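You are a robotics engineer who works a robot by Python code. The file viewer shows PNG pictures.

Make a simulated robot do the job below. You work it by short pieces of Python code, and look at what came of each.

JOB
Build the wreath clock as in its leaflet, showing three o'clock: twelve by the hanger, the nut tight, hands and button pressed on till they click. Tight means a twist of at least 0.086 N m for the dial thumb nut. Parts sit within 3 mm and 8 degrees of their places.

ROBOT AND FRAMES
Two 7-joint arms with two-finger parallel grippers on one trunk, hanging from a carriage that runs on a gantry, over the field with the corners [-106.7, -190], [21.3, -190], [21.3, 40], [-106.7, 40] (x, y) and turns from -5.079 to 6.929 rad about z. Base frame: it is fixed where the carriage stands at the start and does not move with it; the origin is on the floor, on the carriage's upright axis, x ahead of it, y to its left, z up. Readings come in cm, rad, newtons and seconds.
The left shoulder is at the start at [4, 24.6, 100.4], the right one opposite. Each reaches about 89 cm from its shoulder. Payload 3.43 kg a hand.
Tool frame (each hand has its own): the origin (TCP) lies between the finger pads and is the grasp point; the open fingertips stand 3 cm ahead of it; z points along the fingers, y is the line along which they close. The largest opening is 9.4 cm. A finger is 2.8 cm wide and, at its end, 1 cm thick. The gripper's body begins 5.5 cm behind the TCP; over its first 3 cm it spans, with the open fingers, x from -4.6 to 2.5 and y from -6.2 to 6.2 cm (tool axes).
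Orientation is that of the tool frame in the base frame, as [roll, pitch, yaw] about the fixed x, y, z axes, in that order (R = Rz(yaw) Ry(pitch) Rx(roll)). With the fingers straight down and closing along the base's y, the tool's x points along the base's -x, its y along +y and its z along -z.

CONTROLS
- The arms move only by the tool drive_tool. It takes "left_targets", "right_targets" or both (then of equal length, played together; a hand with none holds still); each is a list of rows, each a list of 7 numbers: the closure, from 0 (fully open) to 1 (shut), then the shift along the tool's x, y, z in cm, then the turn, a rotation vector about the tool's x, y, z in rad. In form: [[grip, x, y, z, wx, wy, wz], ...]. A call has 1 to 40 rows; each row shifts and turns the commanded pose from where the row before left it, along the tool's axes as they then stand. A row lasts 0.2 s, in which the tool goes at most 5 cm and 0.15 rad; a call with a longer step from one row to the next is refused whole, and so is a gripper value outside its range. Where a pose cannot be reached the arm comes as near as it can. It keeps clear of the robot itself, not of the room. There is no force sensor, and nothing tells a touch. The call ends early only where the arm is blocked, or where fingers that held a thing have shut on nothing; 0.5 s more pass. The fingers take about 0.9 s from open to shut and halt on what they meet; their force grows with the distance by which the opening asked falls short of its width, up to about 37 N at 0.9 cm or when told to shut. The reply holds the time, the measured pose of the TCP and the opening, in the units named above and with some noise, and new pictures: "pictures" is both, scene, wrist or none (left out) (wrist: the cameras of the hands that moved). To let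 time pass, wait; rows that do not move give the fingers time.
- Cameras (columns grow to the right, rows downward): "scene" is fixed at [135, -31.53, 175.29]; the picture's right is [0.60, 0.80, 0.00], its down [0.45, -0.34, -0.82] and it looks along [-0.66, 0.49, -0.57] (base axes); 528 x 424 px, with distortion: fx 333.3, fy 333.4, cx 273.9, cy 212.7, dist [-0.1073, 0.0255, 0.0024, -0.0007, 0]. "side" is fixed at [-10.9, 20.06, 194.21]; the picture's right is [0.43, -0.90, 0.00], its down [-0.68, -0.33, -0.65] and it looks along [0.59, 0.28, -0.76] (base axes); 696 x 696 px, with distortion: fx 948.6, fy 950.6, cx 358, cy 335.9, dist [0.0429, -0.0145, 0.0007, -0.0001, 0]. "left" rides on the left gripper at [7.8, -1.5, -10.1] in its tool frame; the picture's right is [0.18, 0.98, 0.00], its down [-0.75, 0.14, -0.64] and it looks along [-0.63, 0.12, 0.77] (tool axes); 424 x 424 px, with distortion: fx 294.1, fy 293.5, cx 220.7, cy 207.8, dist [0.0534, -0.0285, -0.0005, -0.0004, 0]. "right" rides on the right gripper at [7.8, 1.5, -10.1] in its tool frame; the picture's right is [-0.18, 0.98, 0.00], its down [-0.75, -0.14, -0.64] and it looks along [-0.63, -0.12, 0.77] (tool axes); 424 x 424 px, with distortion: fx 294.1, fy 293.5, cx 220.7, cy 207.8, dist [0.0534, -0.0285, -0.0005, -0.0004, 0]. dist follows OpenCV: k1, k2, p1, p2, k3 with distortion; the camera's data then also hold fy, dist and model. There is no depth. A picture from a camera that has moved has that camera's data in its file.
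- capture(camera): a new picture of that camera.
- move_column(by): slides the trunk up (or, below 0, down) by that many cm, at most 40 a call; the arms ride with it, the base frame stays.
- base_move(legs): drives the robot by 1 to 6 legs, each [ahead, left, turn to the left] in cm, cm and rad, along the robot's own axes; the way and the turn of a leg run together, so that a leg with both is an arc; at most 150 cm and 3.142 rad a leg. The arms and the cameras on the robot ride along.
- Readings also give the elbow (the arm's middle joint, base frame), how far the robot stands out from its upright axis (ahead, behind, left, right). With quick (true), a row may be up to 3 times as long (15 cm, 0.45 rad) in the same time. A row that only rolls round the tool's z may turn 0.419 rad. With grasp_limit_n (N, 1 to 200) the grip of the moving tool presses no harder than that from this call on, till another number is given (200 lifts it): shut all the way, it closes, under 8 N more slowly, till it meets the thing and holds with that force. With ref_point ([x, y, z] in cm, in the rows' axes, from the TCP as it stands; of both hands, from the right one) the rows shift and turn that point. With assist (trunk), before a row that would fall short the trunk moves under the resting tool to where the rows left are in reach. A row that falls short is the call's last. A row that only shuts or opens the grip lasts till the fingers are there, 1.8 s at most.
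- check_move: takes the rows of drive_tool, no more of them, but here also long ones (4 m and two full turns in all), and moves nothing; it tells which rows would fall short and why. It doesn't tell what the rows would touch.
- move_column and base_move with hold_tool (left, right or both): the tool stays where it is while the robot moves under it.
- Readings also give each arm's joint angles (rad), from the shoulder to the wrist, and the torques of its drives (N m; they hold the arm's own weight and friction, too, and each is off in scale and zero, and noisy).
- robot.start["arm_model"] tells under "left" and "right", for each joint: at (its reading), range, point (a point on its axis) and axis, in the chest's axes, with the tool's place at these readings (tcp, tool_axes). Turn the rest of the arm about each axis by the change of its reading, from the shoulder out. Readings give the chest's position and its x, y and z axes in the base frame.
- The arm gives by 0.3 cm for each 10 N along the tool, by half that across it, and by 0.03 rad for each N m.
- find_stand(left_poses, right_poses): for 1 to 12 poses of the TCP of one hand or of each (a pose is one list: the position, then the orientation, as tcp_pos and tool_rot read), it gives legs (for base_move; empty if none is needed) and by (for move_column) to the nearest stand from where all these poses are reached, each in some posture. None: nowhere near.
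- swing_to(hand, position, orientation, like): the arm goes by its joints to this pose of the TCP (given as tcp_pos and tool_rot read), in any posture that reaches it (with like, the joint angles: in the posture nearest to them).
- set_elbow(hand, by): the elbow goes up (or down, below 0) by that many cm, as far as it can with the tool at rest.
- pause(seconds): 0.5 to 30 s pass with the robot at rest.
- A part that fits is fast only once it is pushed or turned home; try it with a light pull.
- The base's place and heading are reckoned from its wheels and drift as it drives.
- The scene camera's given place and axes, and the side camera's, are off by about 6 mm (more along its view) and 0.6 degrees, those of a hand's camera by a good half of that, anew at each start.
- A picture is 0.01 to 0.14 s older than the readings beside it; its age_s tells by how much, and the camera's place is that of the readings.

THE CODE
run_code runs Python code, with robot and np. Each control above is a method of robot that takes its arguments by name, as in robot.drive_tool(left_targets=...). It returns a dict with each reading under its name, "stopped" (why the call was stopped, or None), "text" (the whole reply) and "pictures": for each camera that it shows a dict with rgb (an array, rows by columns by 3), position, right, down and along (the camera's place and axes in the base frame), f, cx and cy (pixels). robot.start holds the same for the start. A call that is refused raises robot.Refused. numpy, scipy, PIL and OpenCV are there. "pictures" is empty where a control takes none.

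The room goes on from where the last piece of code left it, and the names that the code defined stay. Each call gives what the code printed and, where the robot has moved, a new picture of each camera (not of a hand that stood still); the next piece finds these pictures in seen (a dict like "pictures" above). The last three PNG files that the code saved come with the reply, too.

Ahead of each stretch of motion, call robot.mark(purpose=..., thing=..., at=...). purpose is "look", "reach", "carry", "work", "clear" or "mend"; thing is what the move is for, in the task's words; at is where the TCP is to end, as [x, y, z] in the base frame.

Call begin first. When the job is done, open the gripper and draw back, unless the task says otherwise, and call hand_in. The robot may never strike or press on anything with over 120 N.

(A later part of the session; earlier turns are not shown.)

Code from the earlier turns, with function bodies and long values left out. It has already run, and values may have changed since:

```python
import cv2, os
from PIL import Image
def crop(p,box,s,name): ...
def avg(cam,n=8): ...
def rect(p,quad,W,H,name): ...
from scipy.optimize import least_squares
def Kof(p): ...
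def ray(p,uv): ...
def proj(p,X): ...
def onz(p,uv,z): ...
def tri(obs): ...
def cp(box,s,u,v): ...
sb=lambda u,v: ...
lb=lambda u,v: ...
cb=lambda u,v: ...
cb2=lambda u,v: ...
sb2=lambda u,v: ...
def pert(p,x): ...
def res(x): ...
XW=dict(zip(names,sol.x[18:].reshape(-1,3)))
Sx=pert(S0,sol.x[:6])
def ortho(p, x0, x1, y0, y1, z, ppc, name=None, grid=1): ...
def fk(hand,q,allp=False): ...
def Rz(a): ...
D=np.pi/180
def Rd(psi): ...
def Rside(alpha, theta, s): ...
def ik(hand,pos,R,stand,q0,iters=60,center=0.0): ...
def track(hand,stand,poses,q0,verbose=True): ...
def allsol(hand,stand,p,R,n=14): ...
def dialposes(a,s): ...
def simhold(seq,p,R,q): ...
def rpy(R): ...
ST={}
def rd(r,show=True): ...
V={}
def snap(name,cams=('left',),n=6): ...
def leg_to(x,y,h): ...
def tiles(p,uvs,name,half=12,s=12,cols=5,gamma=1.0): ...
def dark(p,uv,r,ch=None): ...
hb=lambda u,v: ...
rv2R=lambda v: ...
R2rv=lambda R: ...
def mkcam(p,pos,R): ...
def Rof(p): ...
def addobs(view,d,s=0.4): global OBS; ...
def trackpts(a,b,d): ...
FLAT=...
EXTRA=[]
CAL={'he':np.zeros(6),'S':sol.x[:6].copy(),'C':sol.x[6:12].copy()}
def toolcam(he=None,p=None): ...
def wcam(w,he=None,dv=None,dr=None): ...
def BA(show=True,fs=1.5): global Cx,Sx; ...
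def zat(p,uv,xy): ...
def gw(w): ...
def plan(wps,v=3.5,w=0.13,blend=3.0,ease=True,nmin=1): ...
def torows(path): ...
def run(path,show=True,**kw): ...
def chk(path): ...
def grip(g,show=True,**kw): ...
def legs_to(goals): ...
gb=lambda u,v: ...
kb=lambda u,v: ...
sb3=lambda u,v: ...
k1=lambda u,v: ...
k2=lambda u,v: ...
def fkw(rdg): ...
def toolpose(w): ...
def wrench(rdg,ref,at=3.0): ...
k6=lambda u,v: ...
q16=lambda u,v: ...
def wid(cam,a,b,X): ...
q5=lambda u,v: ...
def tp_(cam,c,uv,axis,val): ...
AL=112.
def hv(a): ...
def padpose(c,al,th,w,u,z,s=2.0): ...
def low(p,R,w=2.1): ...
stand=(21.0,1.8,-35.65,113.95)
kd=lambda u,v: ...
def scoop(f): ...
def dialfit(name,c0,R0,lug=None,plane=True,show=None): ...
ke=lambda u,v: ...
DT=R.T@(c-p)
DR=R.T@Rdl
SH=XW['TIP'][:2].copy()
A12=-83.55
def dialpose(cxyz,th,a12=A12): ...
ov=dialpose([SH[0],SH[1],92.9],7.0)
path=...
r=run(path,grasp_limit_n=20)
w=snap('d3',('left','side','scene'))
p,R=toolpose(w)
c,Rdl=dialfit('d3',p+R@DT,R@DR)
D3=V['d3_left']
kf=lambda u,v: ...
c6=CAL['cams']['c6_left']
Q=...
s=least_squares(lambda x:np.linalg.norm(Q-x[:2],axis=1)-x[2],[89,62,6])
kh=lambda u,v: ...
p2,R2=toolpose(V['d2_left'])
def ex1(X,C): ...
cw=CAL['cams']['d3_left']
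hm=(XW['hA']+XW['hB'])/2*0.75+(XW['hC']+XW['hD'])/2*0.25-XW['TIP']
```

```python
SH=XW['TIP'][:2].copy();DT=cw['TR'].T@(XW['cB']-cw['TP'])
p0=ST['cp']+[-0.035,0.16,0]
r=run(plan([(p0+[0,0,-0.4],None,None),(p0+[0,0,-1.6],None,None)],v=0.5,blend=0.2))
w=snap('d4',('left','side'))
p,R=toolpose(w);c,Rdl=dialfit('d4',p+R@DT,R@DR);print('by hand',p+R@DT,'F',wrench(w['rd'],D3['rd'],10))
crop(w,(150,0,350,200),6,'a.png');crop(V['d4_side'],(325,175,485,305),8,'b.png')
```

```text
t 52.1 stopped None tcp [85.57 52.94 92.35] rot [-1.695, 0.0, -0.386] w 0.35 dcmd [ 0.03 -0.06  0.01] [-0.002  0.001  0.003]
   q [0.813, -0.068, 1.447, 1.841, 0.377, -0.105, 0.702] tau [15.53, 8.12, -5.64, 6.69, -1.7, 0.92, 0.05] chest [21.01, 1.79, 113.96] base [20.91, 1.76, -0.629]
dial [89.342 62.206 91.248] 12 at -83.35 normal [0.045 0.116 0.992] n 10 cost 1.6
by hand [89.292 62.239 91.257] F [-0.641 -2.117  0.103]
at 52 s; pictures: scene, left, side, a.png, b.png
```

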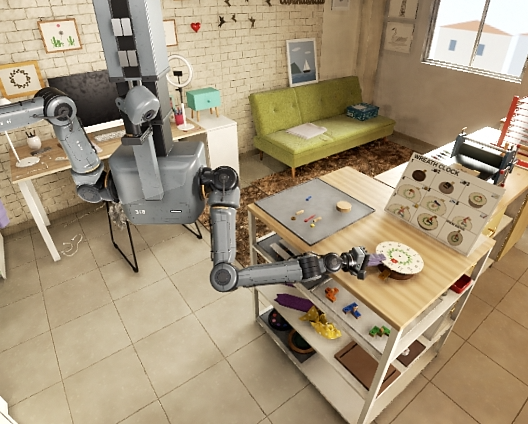

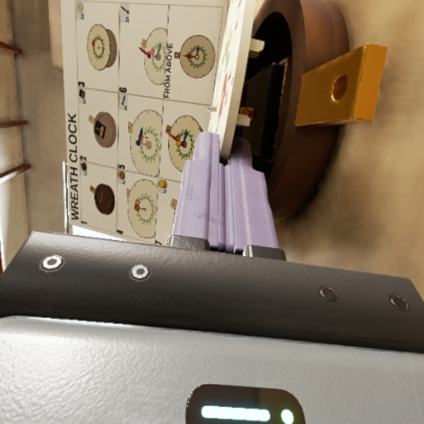

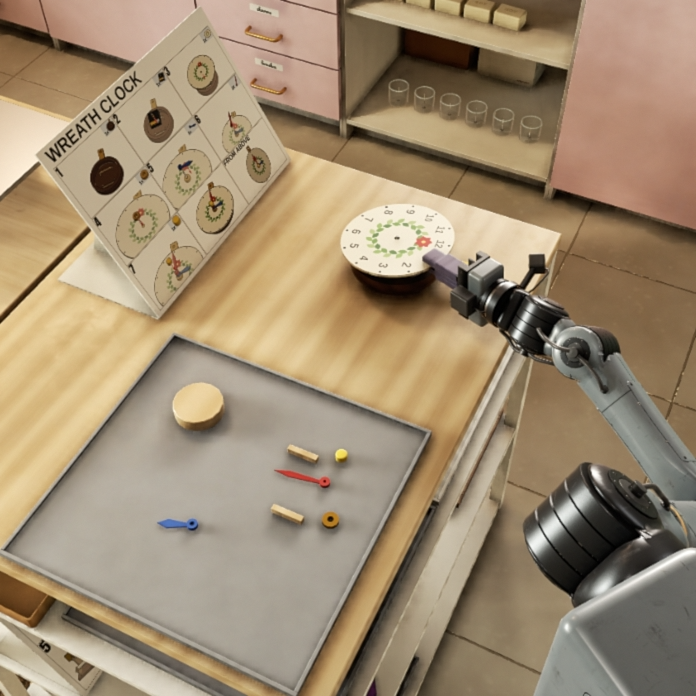

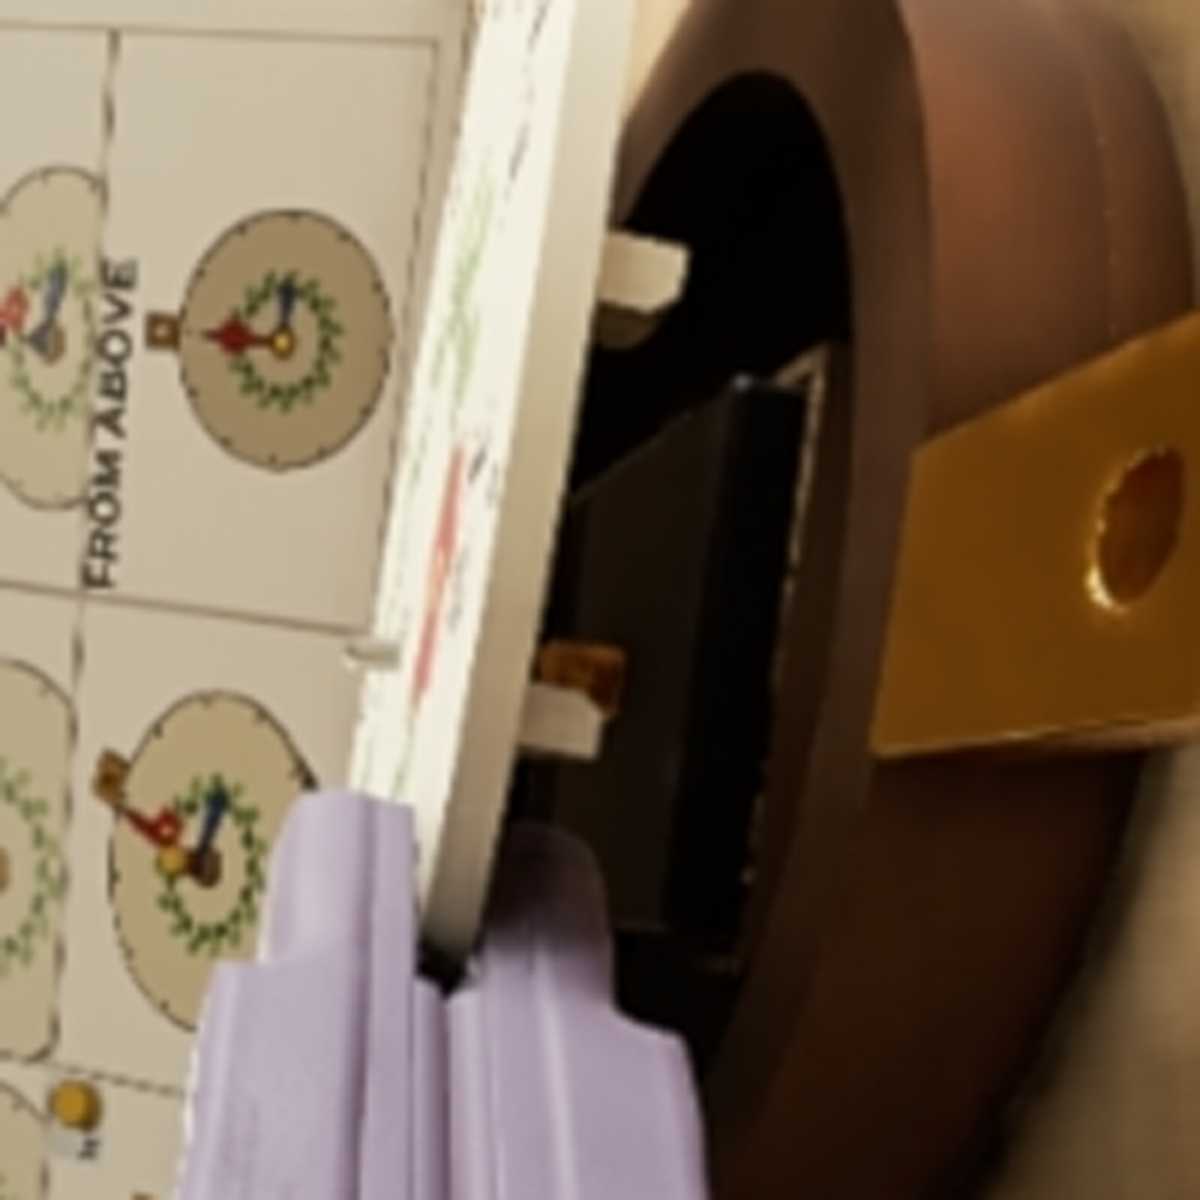

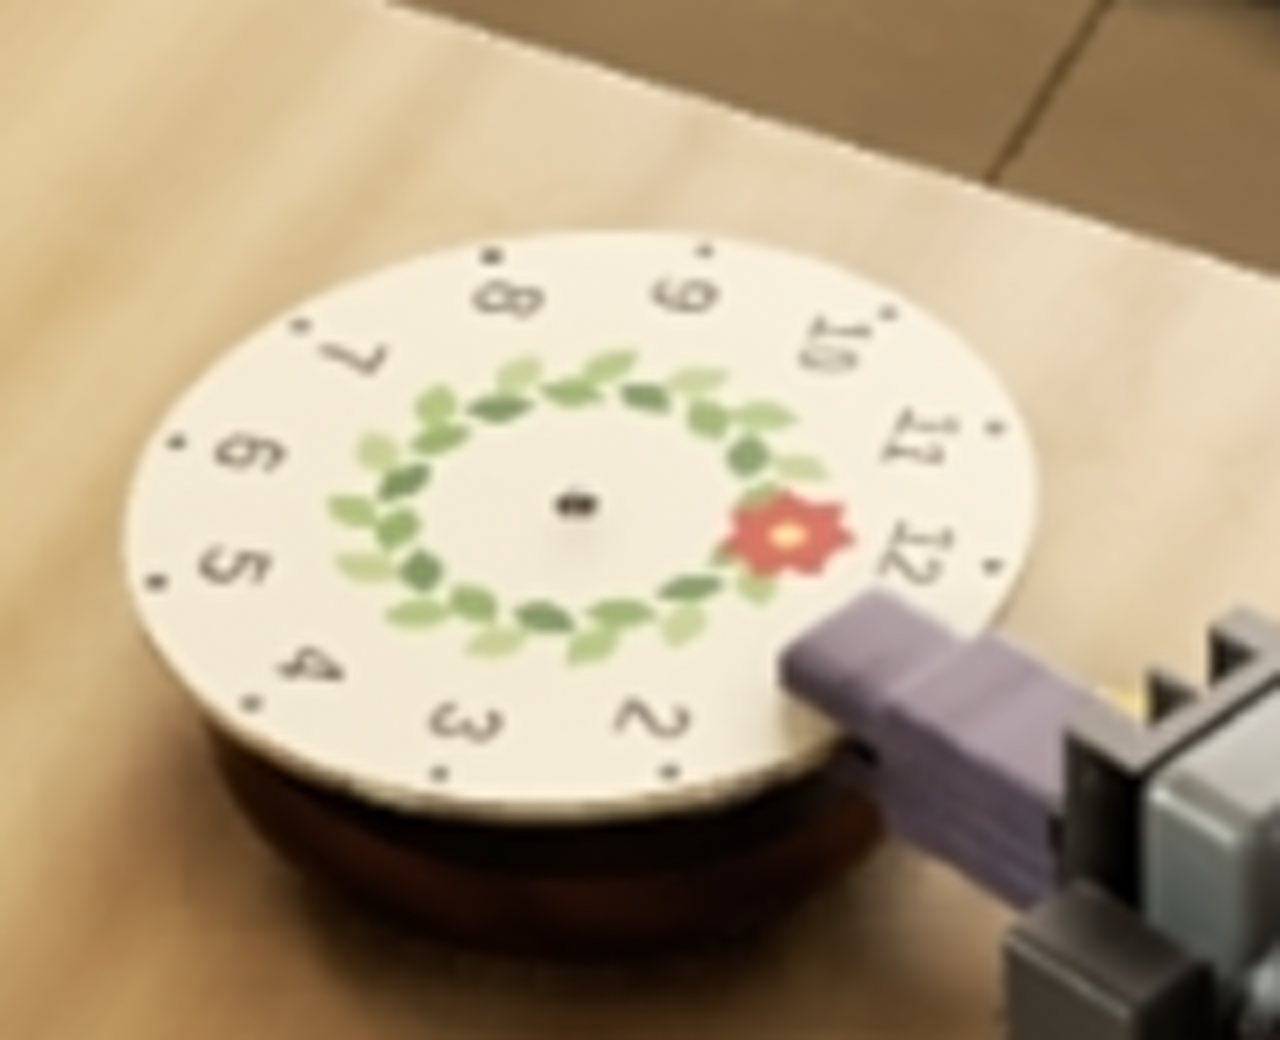

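```python
tc=toolcam();print(proj(tc,DT),kf(395,656))
D4=V['d4_left'];cw=wcam(D4)
ob={'hA':kf(916,452),'hB':kf(871,757),'hang':kf(1140,530),'b3':kf(820,355)}
print(proj(cw,[XW[k] for k in ob])-np.array(list(ob.values())),proj(cw,np.r_[SH,91.25]))
p1=ST['cp']+[-0.06,-0.01,-1.33];print(low(p1,ST['cR'],0.4))
r=run(plan([(p1,None,None)],v=0.45))
w=snap('d5',('left','side','scene'))
p,R=toolpose(w);c,Rdl=dialfit('d5',p+R@DT,R@DR);print('by hand',p+R@DT,'F',wrench(w['rd'],D4['rd'],10))
crop(w,(150,0,350,200),6,'a.png');crop(V['d5_side'],(325,175,485,305),8,'b.png')
```

```text
[[216.592 107.014]] (215.41666666666669, 108.91666666666667)
[[ 0.844 -1.454]
 [ 0.535 -0.857]
 [ 0.657 -1.374]
 [ 1.042 -0.828]] [[216.842 108.063]]
(np.float64(86.81), np.float64(89.45))
t 53.3 stopped None tcp [85.52 52.87 91.02] rot [-1.696, -0.001, -0.388] w 0.35 dcmd [ 0.04 -0.12  0.01] [-0.003  0.     0.001]
   q [0.796, -0.077, 1.463, 1.824, 0.361, -0.087, 0.73] tau [15.88, 7.88, -5.49, 6.91, -1.56, 0.81, -0.03] chest [21.0, 1.8, 113.96] base [20.91, 1.76, -0.629]
dial [89.277 62.189 89.921] 12 at -83.34 normal [0.046 0.118 0.992] n 11 cost 2.4
by hand [89.242 62.148 89.918] F [0.344 0.631 0.323]
at 53 s; pictures: scene, left, side, a.png, b.png
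```

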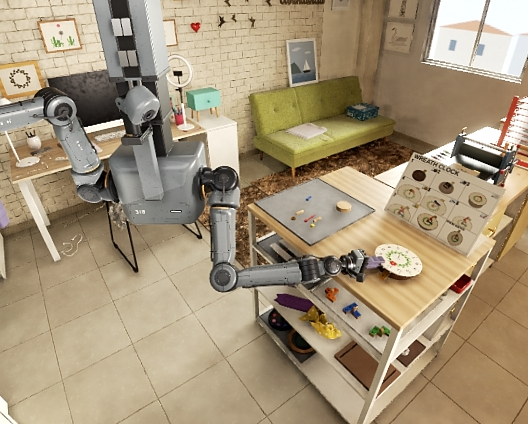

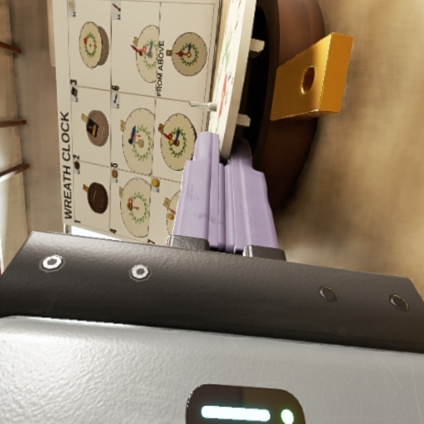

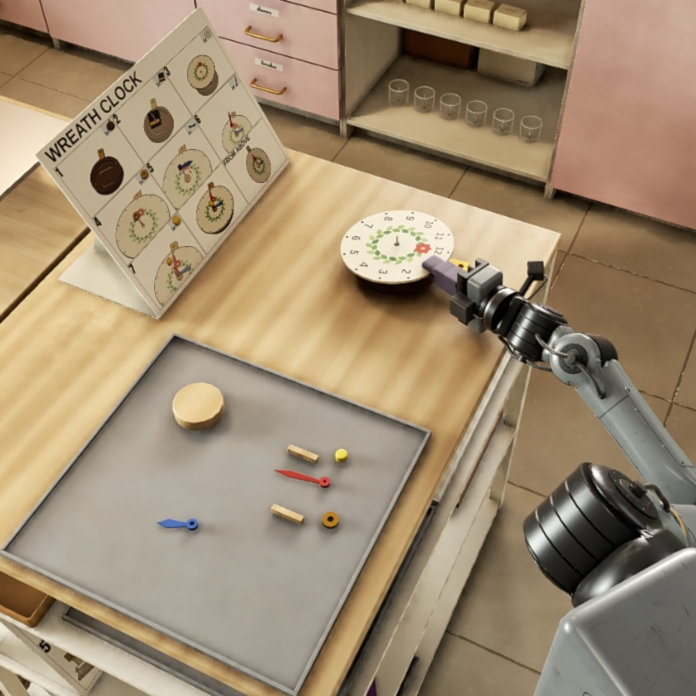

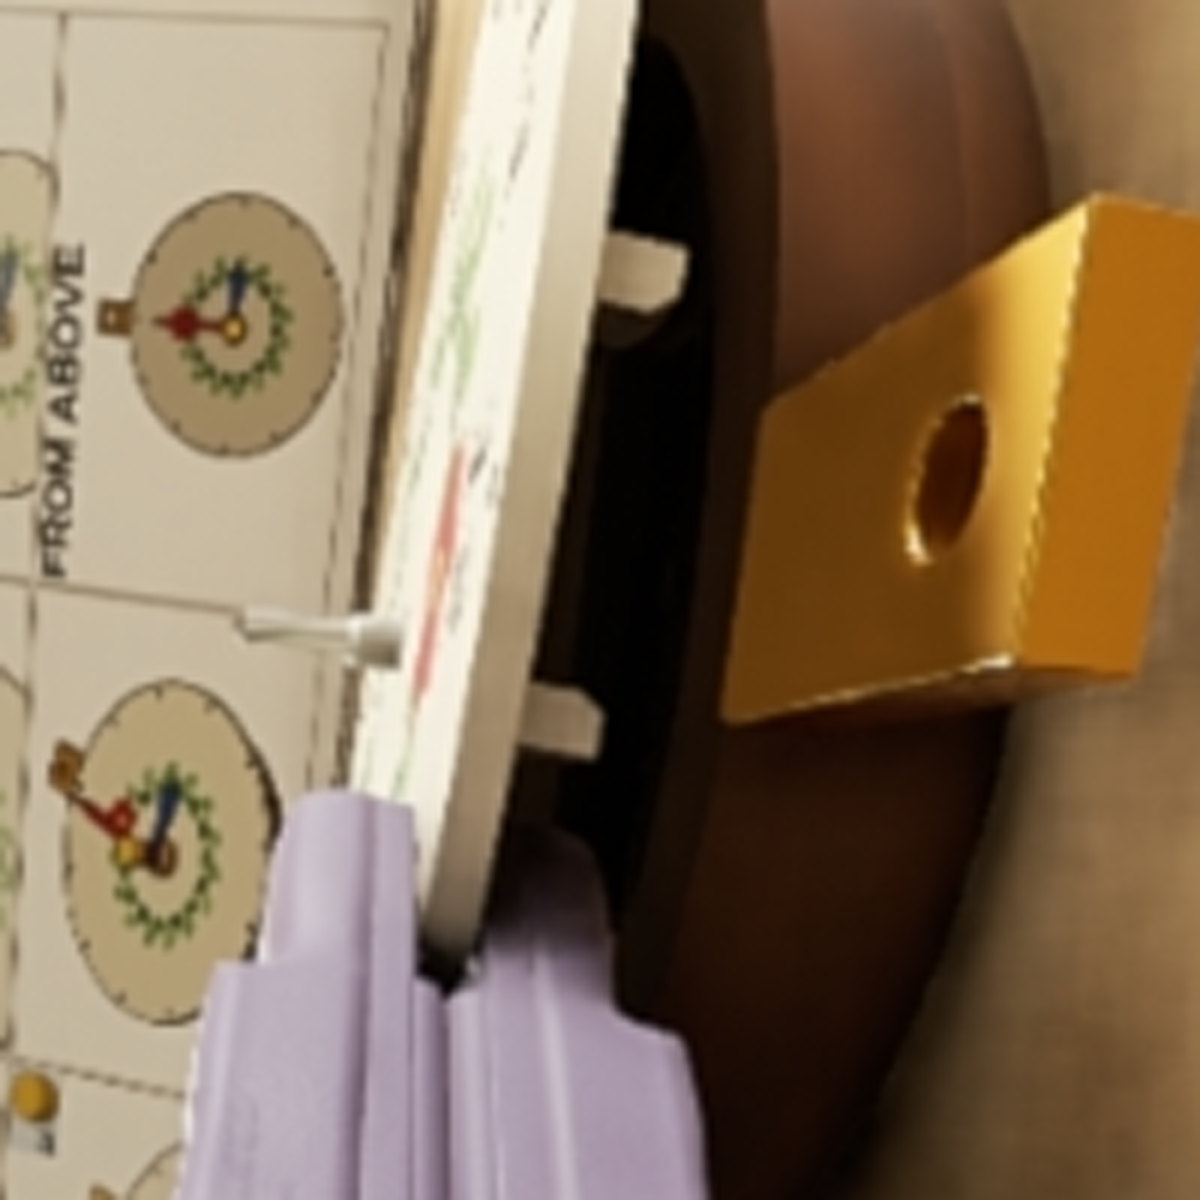

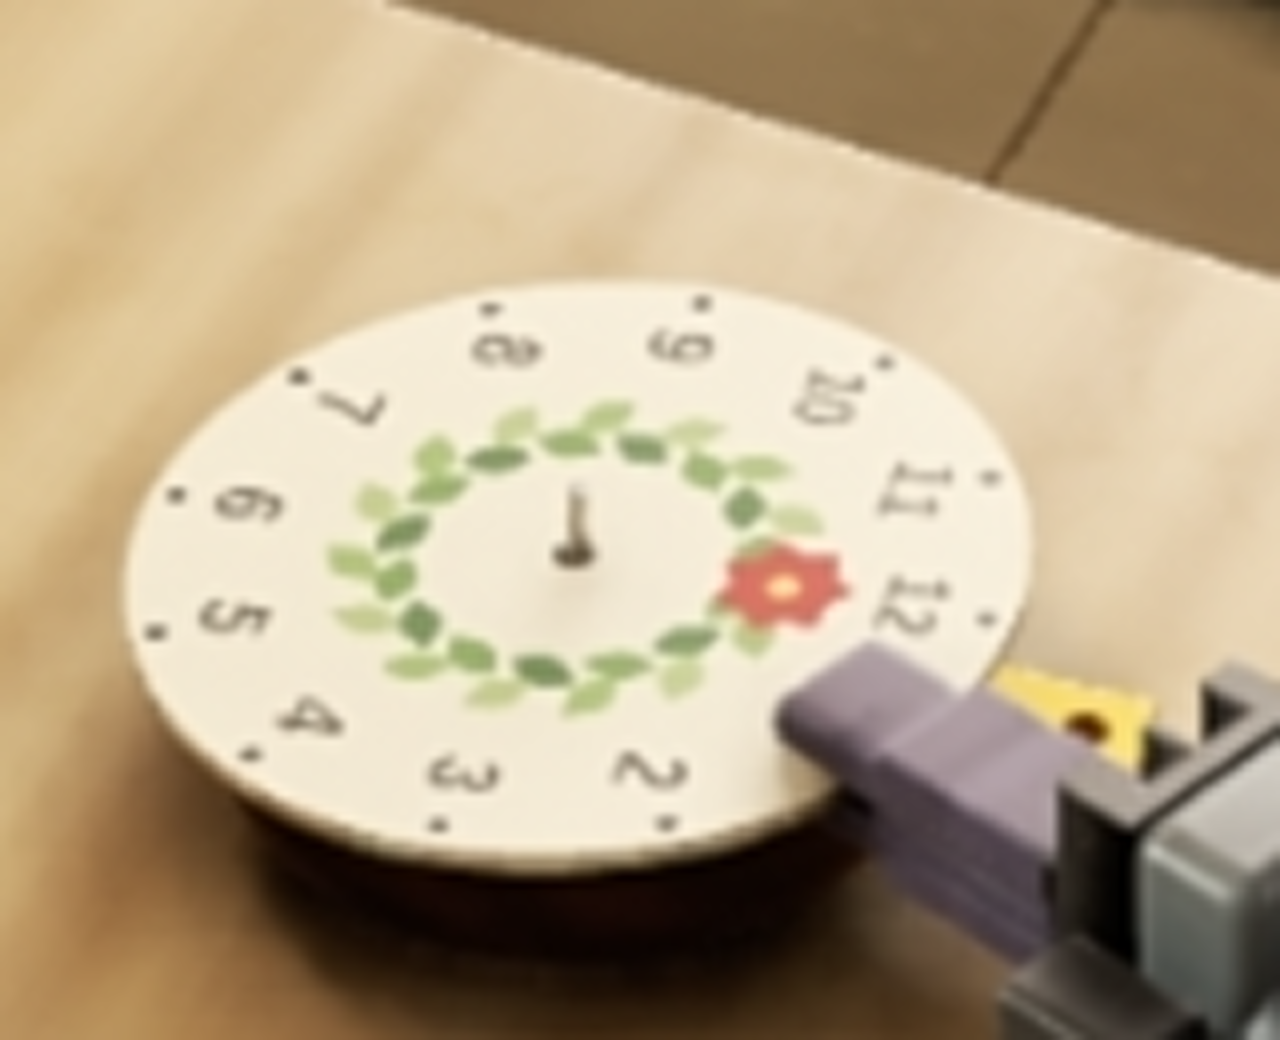

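```python
r=grip(gw(1.55))
w=snap('d6',('left','side','scene'))
c,Rdl=dialfit('d6',np.r_[SH,89.66],Rdl,plane=True)
crop(w,(150,0,350,200),6,'a.png');crop(V['d6_side'],(325,175,485,305),8,'b.png')
```

```text
t 54.1 stopped None tcp [85.52 52.87 91.01] rot [-1.696, -0.001, -0.388] w 1.56 dcmd [ 0.04 -0.12  0.  ] [-0.003  0.     0.001]
   q [0.796, -0.077, 1.463, 1.824, 0.361, -0.087, 0.73] tau [15.54, 7.53, -5.64, 6.93, -1.47, 0.81, -0.01] chest [21.01, 1.8, 113.96] base [20.91, 1.76, -0.629]
dial [89.223 62.136 89.663] 12 at -83.45 normal [0.04  0.081 0.996] n 11 cost 2.2
at 54 s; pictures: scene, left, side, a.png, b.png
```

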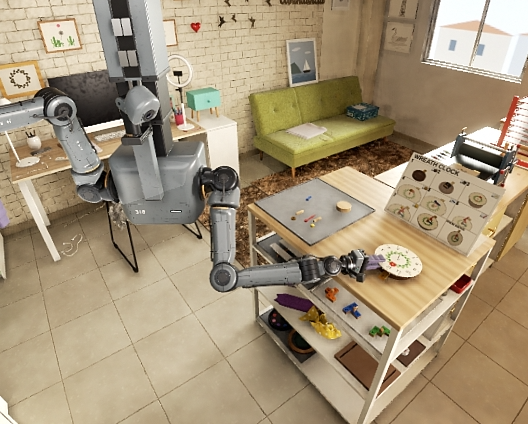

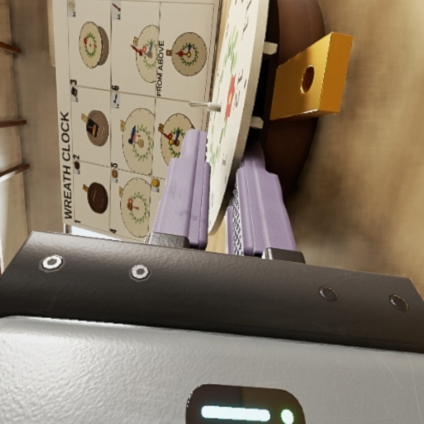

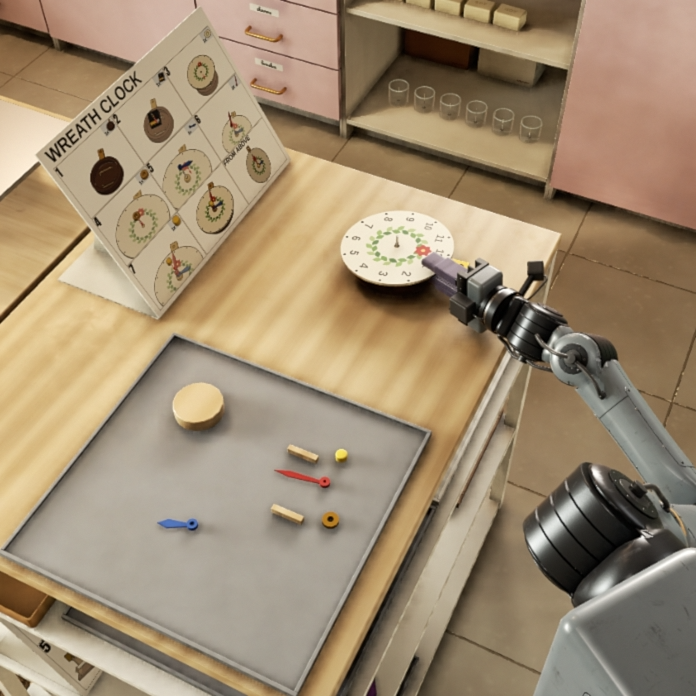

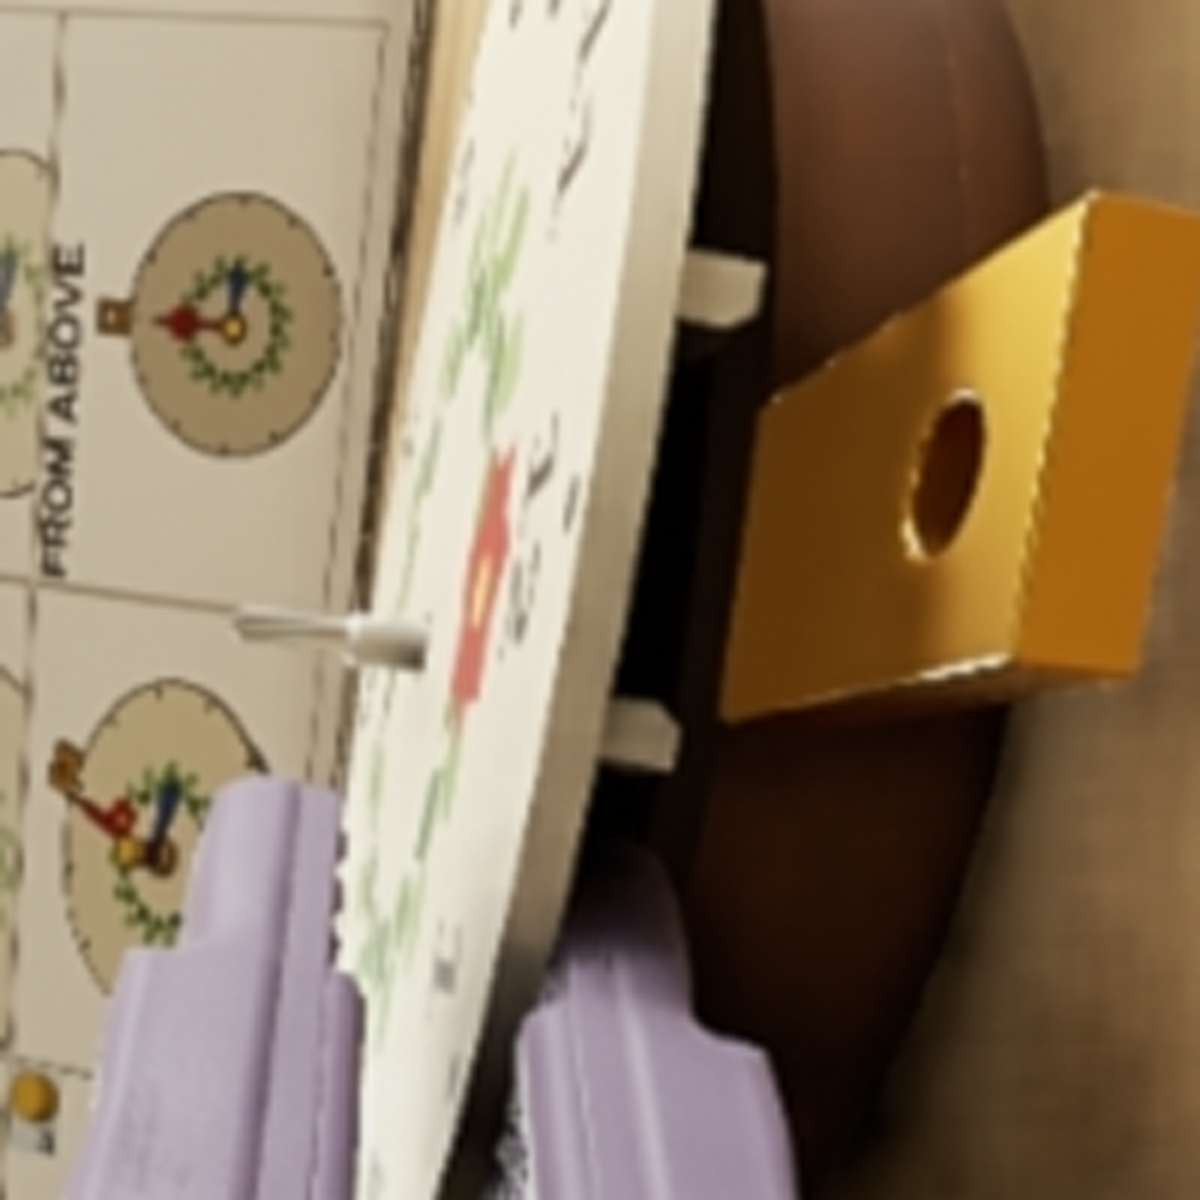

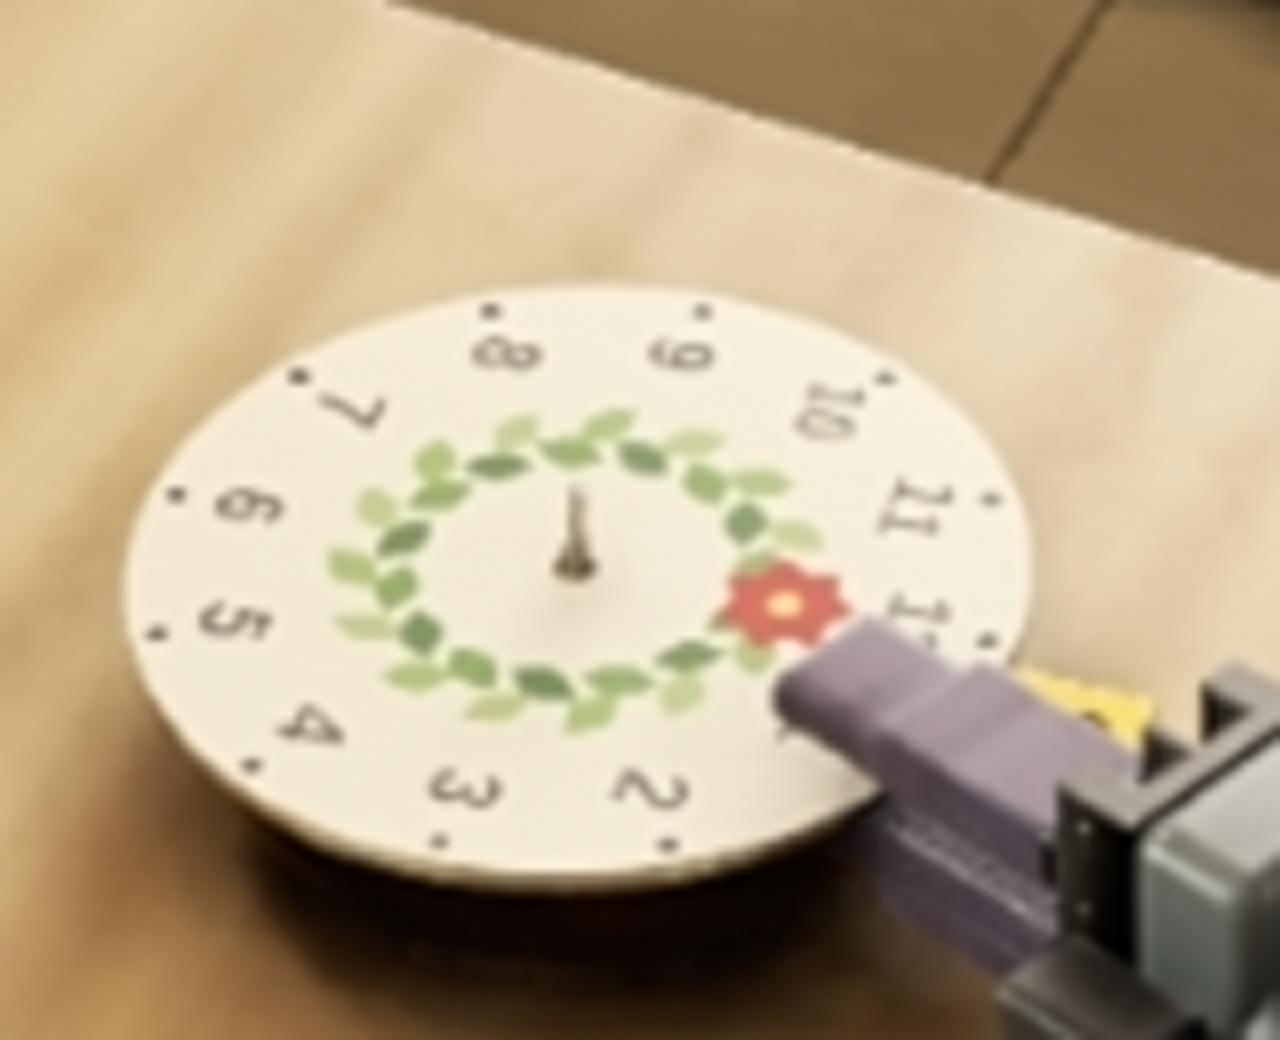

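```python
AP=ov[2]
tp0=ST['cp']+ST['cR']@[0,0.78,3]-np.r_[SH,0];lat=tp0@hv(AP+90);print(tp0@hv(AP),lat,tp0[2])
SHc=SH+hv(AP+90)[:2]*lat
seq=[(-7.3,89.87,8),(-7.6,89.85,9),(-7.8,89.75,10.5),(-7.8,89.5,12),(-7.8,89.2,14),(-7.8,88.9,16),(-7.8,88.65,17.5),(-7.8,88.4,19),(-7.8,88.2,20.5),(-7.8,88.0,21.5),(-7.8,87.93,22)]
path=[padpose(SHc,AP,th,1.56,u,z,0)+(ST['g'],) for u,z,th in seq];print([low(p,R,1.56)[0] for p,R,g in path])
robot.mark(purpose='carry',thing='dial',at=[float(x) for x in path[-1][0]])
r=run(path)
w=snap('d7',('left','side','scene'))
c,Rdl=dialfit('d7',np.r_[SH,89.02],Rz(-83.4*D),plane=True)
crop(w,(150,0,350,200),6,'a.png');crop(V['d7_side'],(325,175,485,305),8,'b.png')
```

```text
-6.998178805996629 -0.001643014181622197 89.86629887957017
[np.float64(86.97), np.float64(87.11), np.float64(87.25), np.float64(87.24), np.float64(87.26), np.float64(87.28), np.float64(87.28), np.float64(87.27), np.float64(87.32), np.float64(87.28), np.float64(87.29)]
t 56.5 stopped None tcp [85.43 52.48 89.7 ] rot [-1.954, -0.001, -0.39] w 1.55 dcmd [ 0.11 -0.13 -0.08] [ 0.    -0.001 -0.001]
   q [0.929, -0.028, 1.459, 1.843, 0.572, -0.26, 0.543] tau [17.16, 7.53, -6.0, 5.59, -1.37, 0.55, -0.03] chest [21.02, 1.8, 113.96] base [20.91, 1.76, -0.629]
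dial [89.217 62.166 89.02 ] 12 at -83.55 normal [-0.001 -0.     1.   ] n 11 cost 2.2
at 57 s; pictures: scene, left, side, a.png, b.png
```

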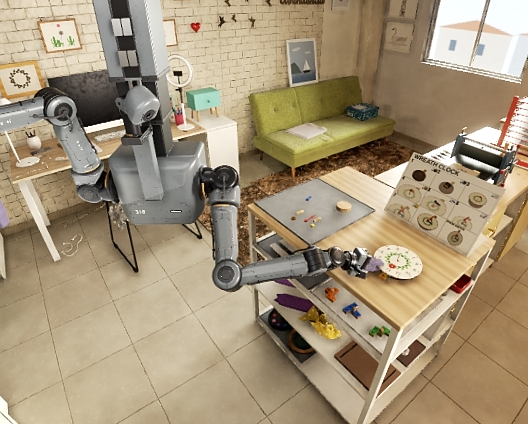

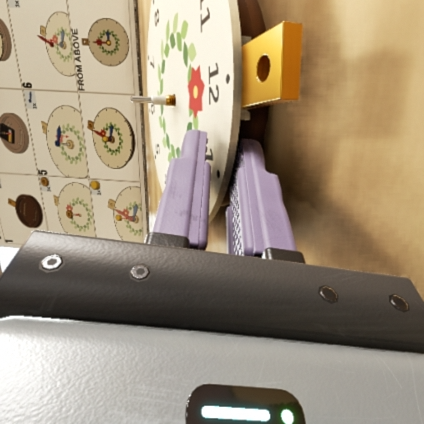

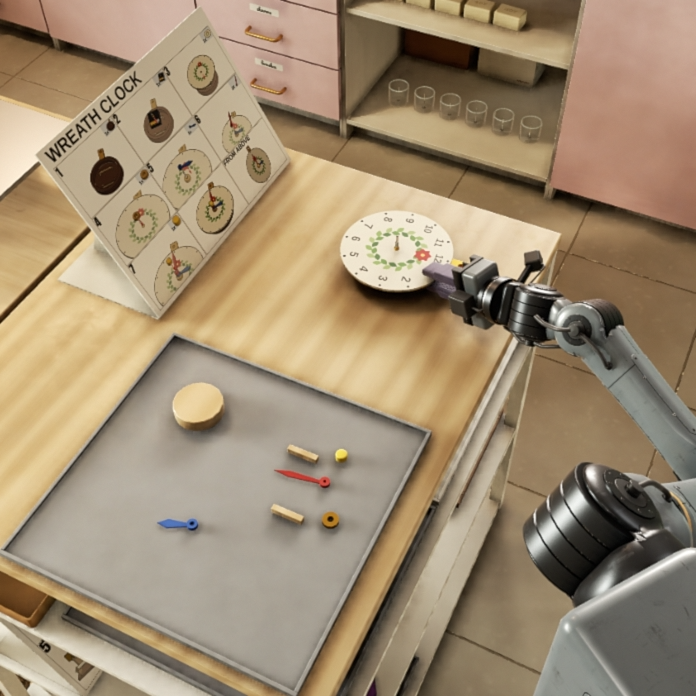

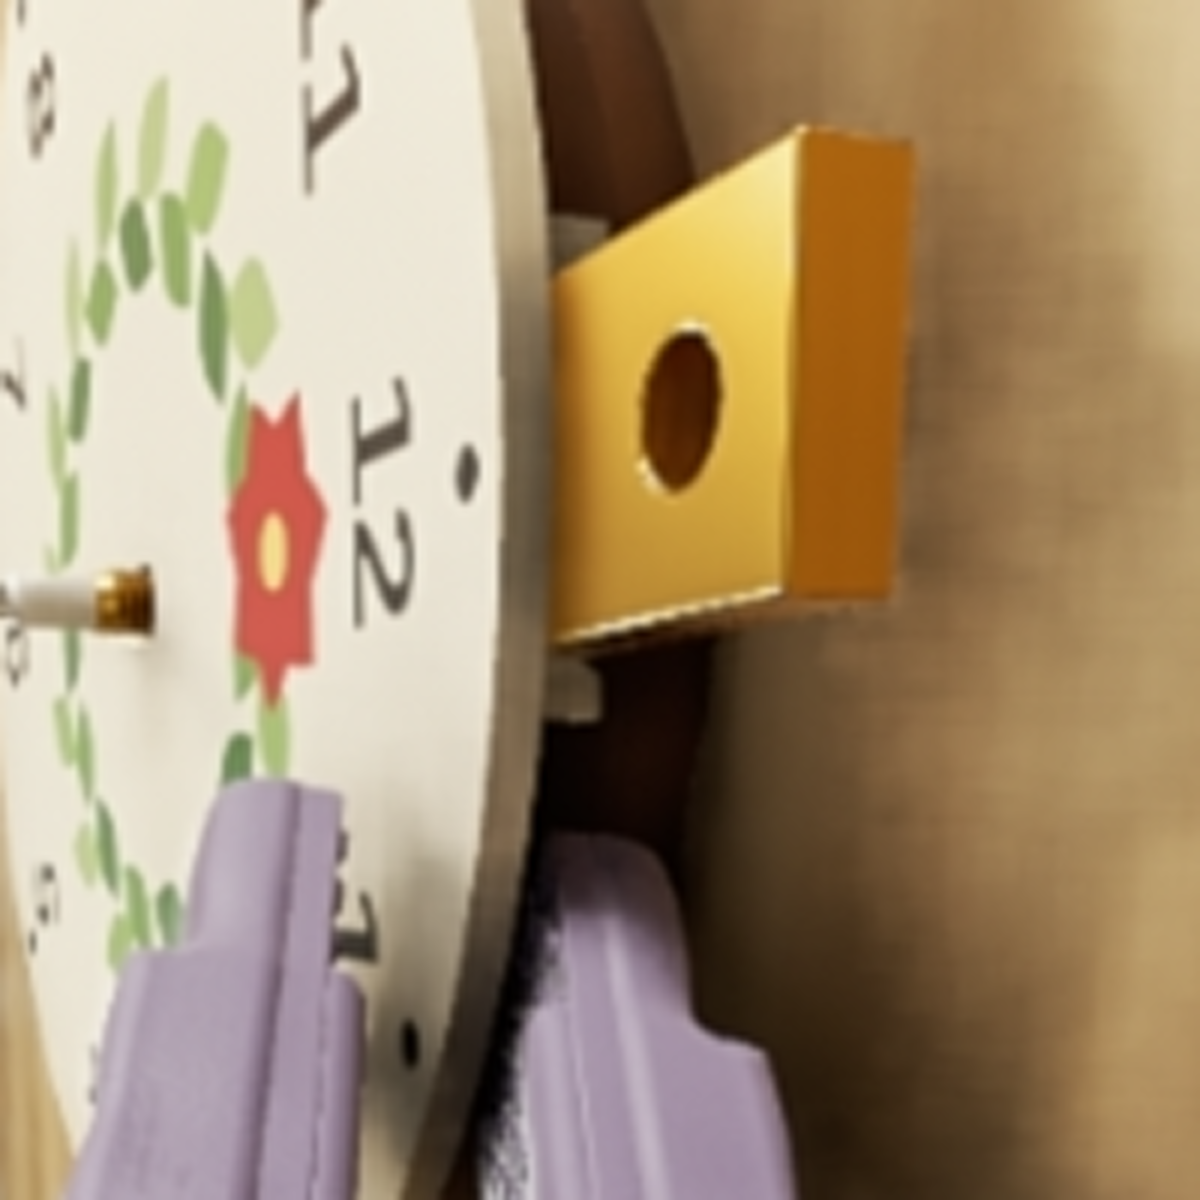

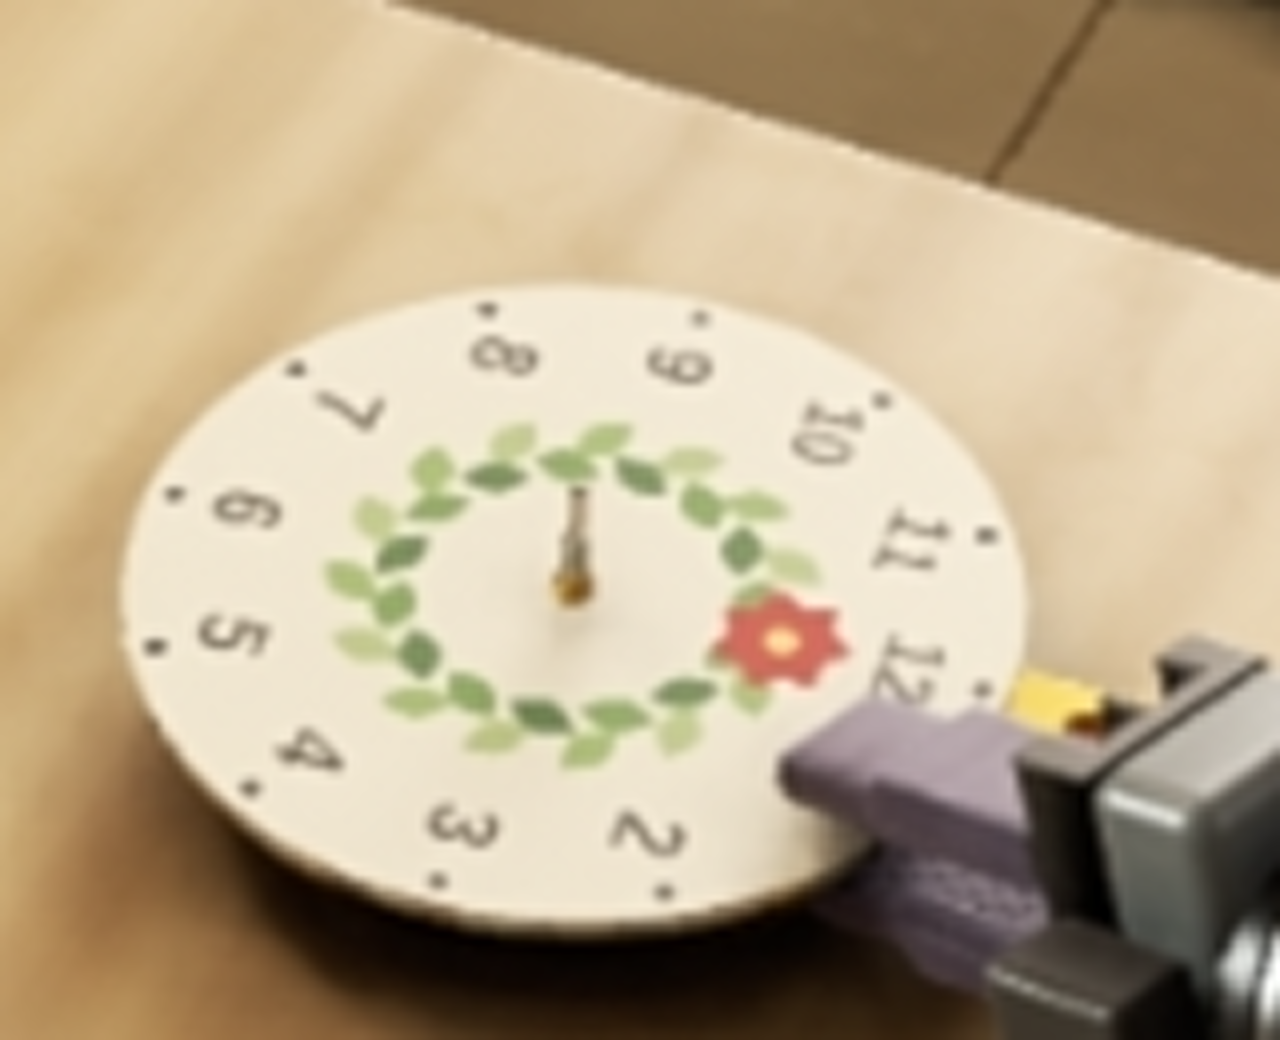

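```python
D7=V['d7_left'];crop(D7,(122,85,186,115),20,'a.png')
cw=wcam(D7)
for z in (89.02,89.5,90,90.5,91,91.5,92): print(z,(proj(cw,np.r_[SH,z])[0]-[122,85]+0.5)*20)
NUT=XW['nut'].copy()
back=ST['cp']-hv(AP)*3.2+[0,0,0.2]
wp=[(back,None,None),(back+[-3,-1,6],Rside(AP+5,35,-1),None),([NUT[0]+3,NUT[1],96],Rd(-60),gw(4.0)),([NUT[0],NUT[1],93.5],Rd(-50),None)]
path=plan(wp,blend=1.2);chk(path)
print([low(p,R,9.4*(1-g)) for p,R,g in path][:8])
print([round((p+R@[0,0.78,3]-np.r_[SH,0])@hv(AP),2) for p,R,g in path][:5])
track('left',stand,[(str(i),p,R) for i,(p,R,g) in enumerate(path)][::2],ST['r']['left_joint angles'])
```

```text
89.02 [1032.003  326.846]
89.5 [893.428 320.754]
90 [746.048 314.176]
90.5 [595.459 307.352]
91 [441.538 300.277]
91.5 [284.156 292.946]
92 [123.181 285.354]
check: 26 every row is in reach
[(np.float64(87.35), np.float64(87.06)), (np.float64(87.91), np.float64(87.57)), (np.float64(91.51), np.float64(90.15)), (np.float64(94.9), np.float64(92.58)), (np.float64(95.05), np.float64(92.64)), (np.float64(95.05), np.float64(92.49)), (np.float64(95.1), np.float64(92.36)), (np.float64(95.23), np.float64(92.24))]
[np.float64(-8.65), np.float64(-10.9), np.float64(-12.33), np.float64(-13.56), np.float64(-14.28)]
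  0        [ 0.8  -0.03  1.33  1.86  0.71 -0.3   0.62] err 0.000 m 0.37 [60.  7. 91.]
  2        [ 0.89 -0.04  1.23  1.98  0.97 -0.33  0.41] err 0.000 m 0.36 [62.  5. 93.]
  4        [ 1.21 -0.04  1.34  2.05  0.98 -0.17  0.22] err 0.000 m 0.37 [ 66.   2. 103.]
  6        [ 1.35 -0.04  1.41  2.11  0.94 -0.05  0.32] err 0.000 m 0.36 [ 67.   2. 107.]
  8        [ 1.47 -0.01  1.47  2.16  0.92  0.04  0.43] err 0.000 m 0.36 [ 68.   2. 111.]
  10       [1.59 0.04 1.5  2.2  0.9  0.12 0.52] err 0.000 m 0.31 [ 69.   3. 115.]
  12       [1.71 0.11 1.51 2.25 0.89 0.18 0.61] err 0.000 m 0.26 [ 69.   6. 119.]
  14       [1.84 0.2  1.49 2.3  0.89 0.23 0.68] err 0.000 m 0.22 [ 70.   9. 123.]
  16       [1.97 0.3  1.43 2.34 0.9  0.27 0.74] err 0.000 m 0.18 [ 70.  13. 126.]
  18       [2.1  0.41 1.34 2.36 0.92 0.3  0.79] err 0.000 m 0.15 [ 69.  18. 130.]
  20       [2.23 0.54 1.2  2.38 0.98 0.34 0.84] err 0.000 m 0.13 [ 67.  23. 132.]
  22       [2.37 0.67 1.03 2.38 1.06 0.37 0.89] err 0.000 m 0.14 [ 65.  29. 133.]
  24       [2.43 0.81 0.94 2.39 1.11 0.32 0.97] err 0.000 m 0.13 [ 64.  34. 131.]
at 57 s; pictures: scene, side, a.png
```

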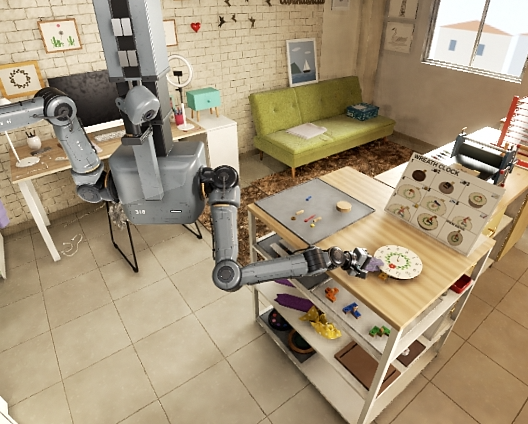

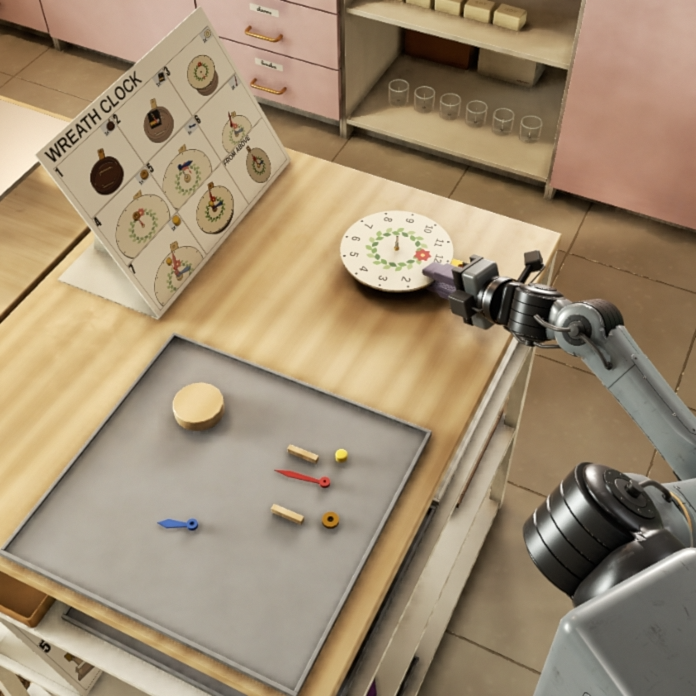

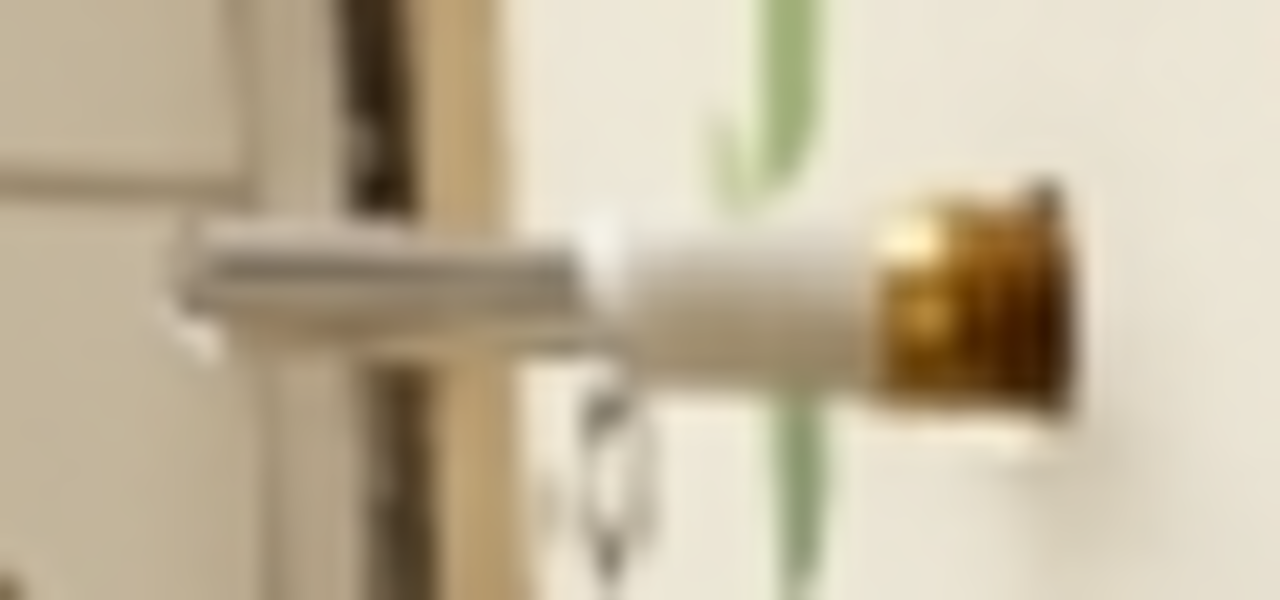

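```python
robot.mark(purpose='clear',thing='dial',at=[float(x) for x in back])
r=run(plan([(back,None,None)],v=1.5))
w=snap('d8',('left','side'))
robot.mark(purpose='reach',thing='dial thumb nut',at=[float(NUT[0]),float(NUT[1]),89.6])
path=plan(wp[1:],blend=2.0);chk(path)
r=run(path);print(r['left_elbow'])
w=snap('n0',('left','side','scene'))
crop(w,(110,0,360,170),5,'a.png')
```

```text
t 57.6 stopped None tcp [84.22 49.7  89.83] rot [-1.954, -0.001, -0.39] w 1.55 dcmd [ 0.11  0.05 -0.15] [ 0.    -0.001 -0.001]
   q [0.929, -0.119, 1.442, 1.925, 0.588, -0.243, 0.534] tau [17.0, 6.85, -6.21, 5.45, -1.5, 0.66, 0.01] chest [21.01, 1.79, 113.96] base [20.91, 1.76, -0.629]
check: 25 every row is in reach
t 63.1 stopped None tcp [42.26 49.99 93.43] rot [3.138, 0.002, 2.263] w 3.97 dcmd [ 0.04 -0.08 -0.07] [ 0.001 -0.004 -0.006]
   q [2.334, 0.894, 0.963, 2.381, 1.222, 0.279, 0.99] tau [0.32, -8.17, -4.41, -2.71, -0.15, 0.27, -0.05] chest [21.01, 1.8, 113.98] base [20.91, 1.76, -0.629]
[65.15, 35.03, 128.66]
at 63 s; pictures: scene, left, side, a.png
```

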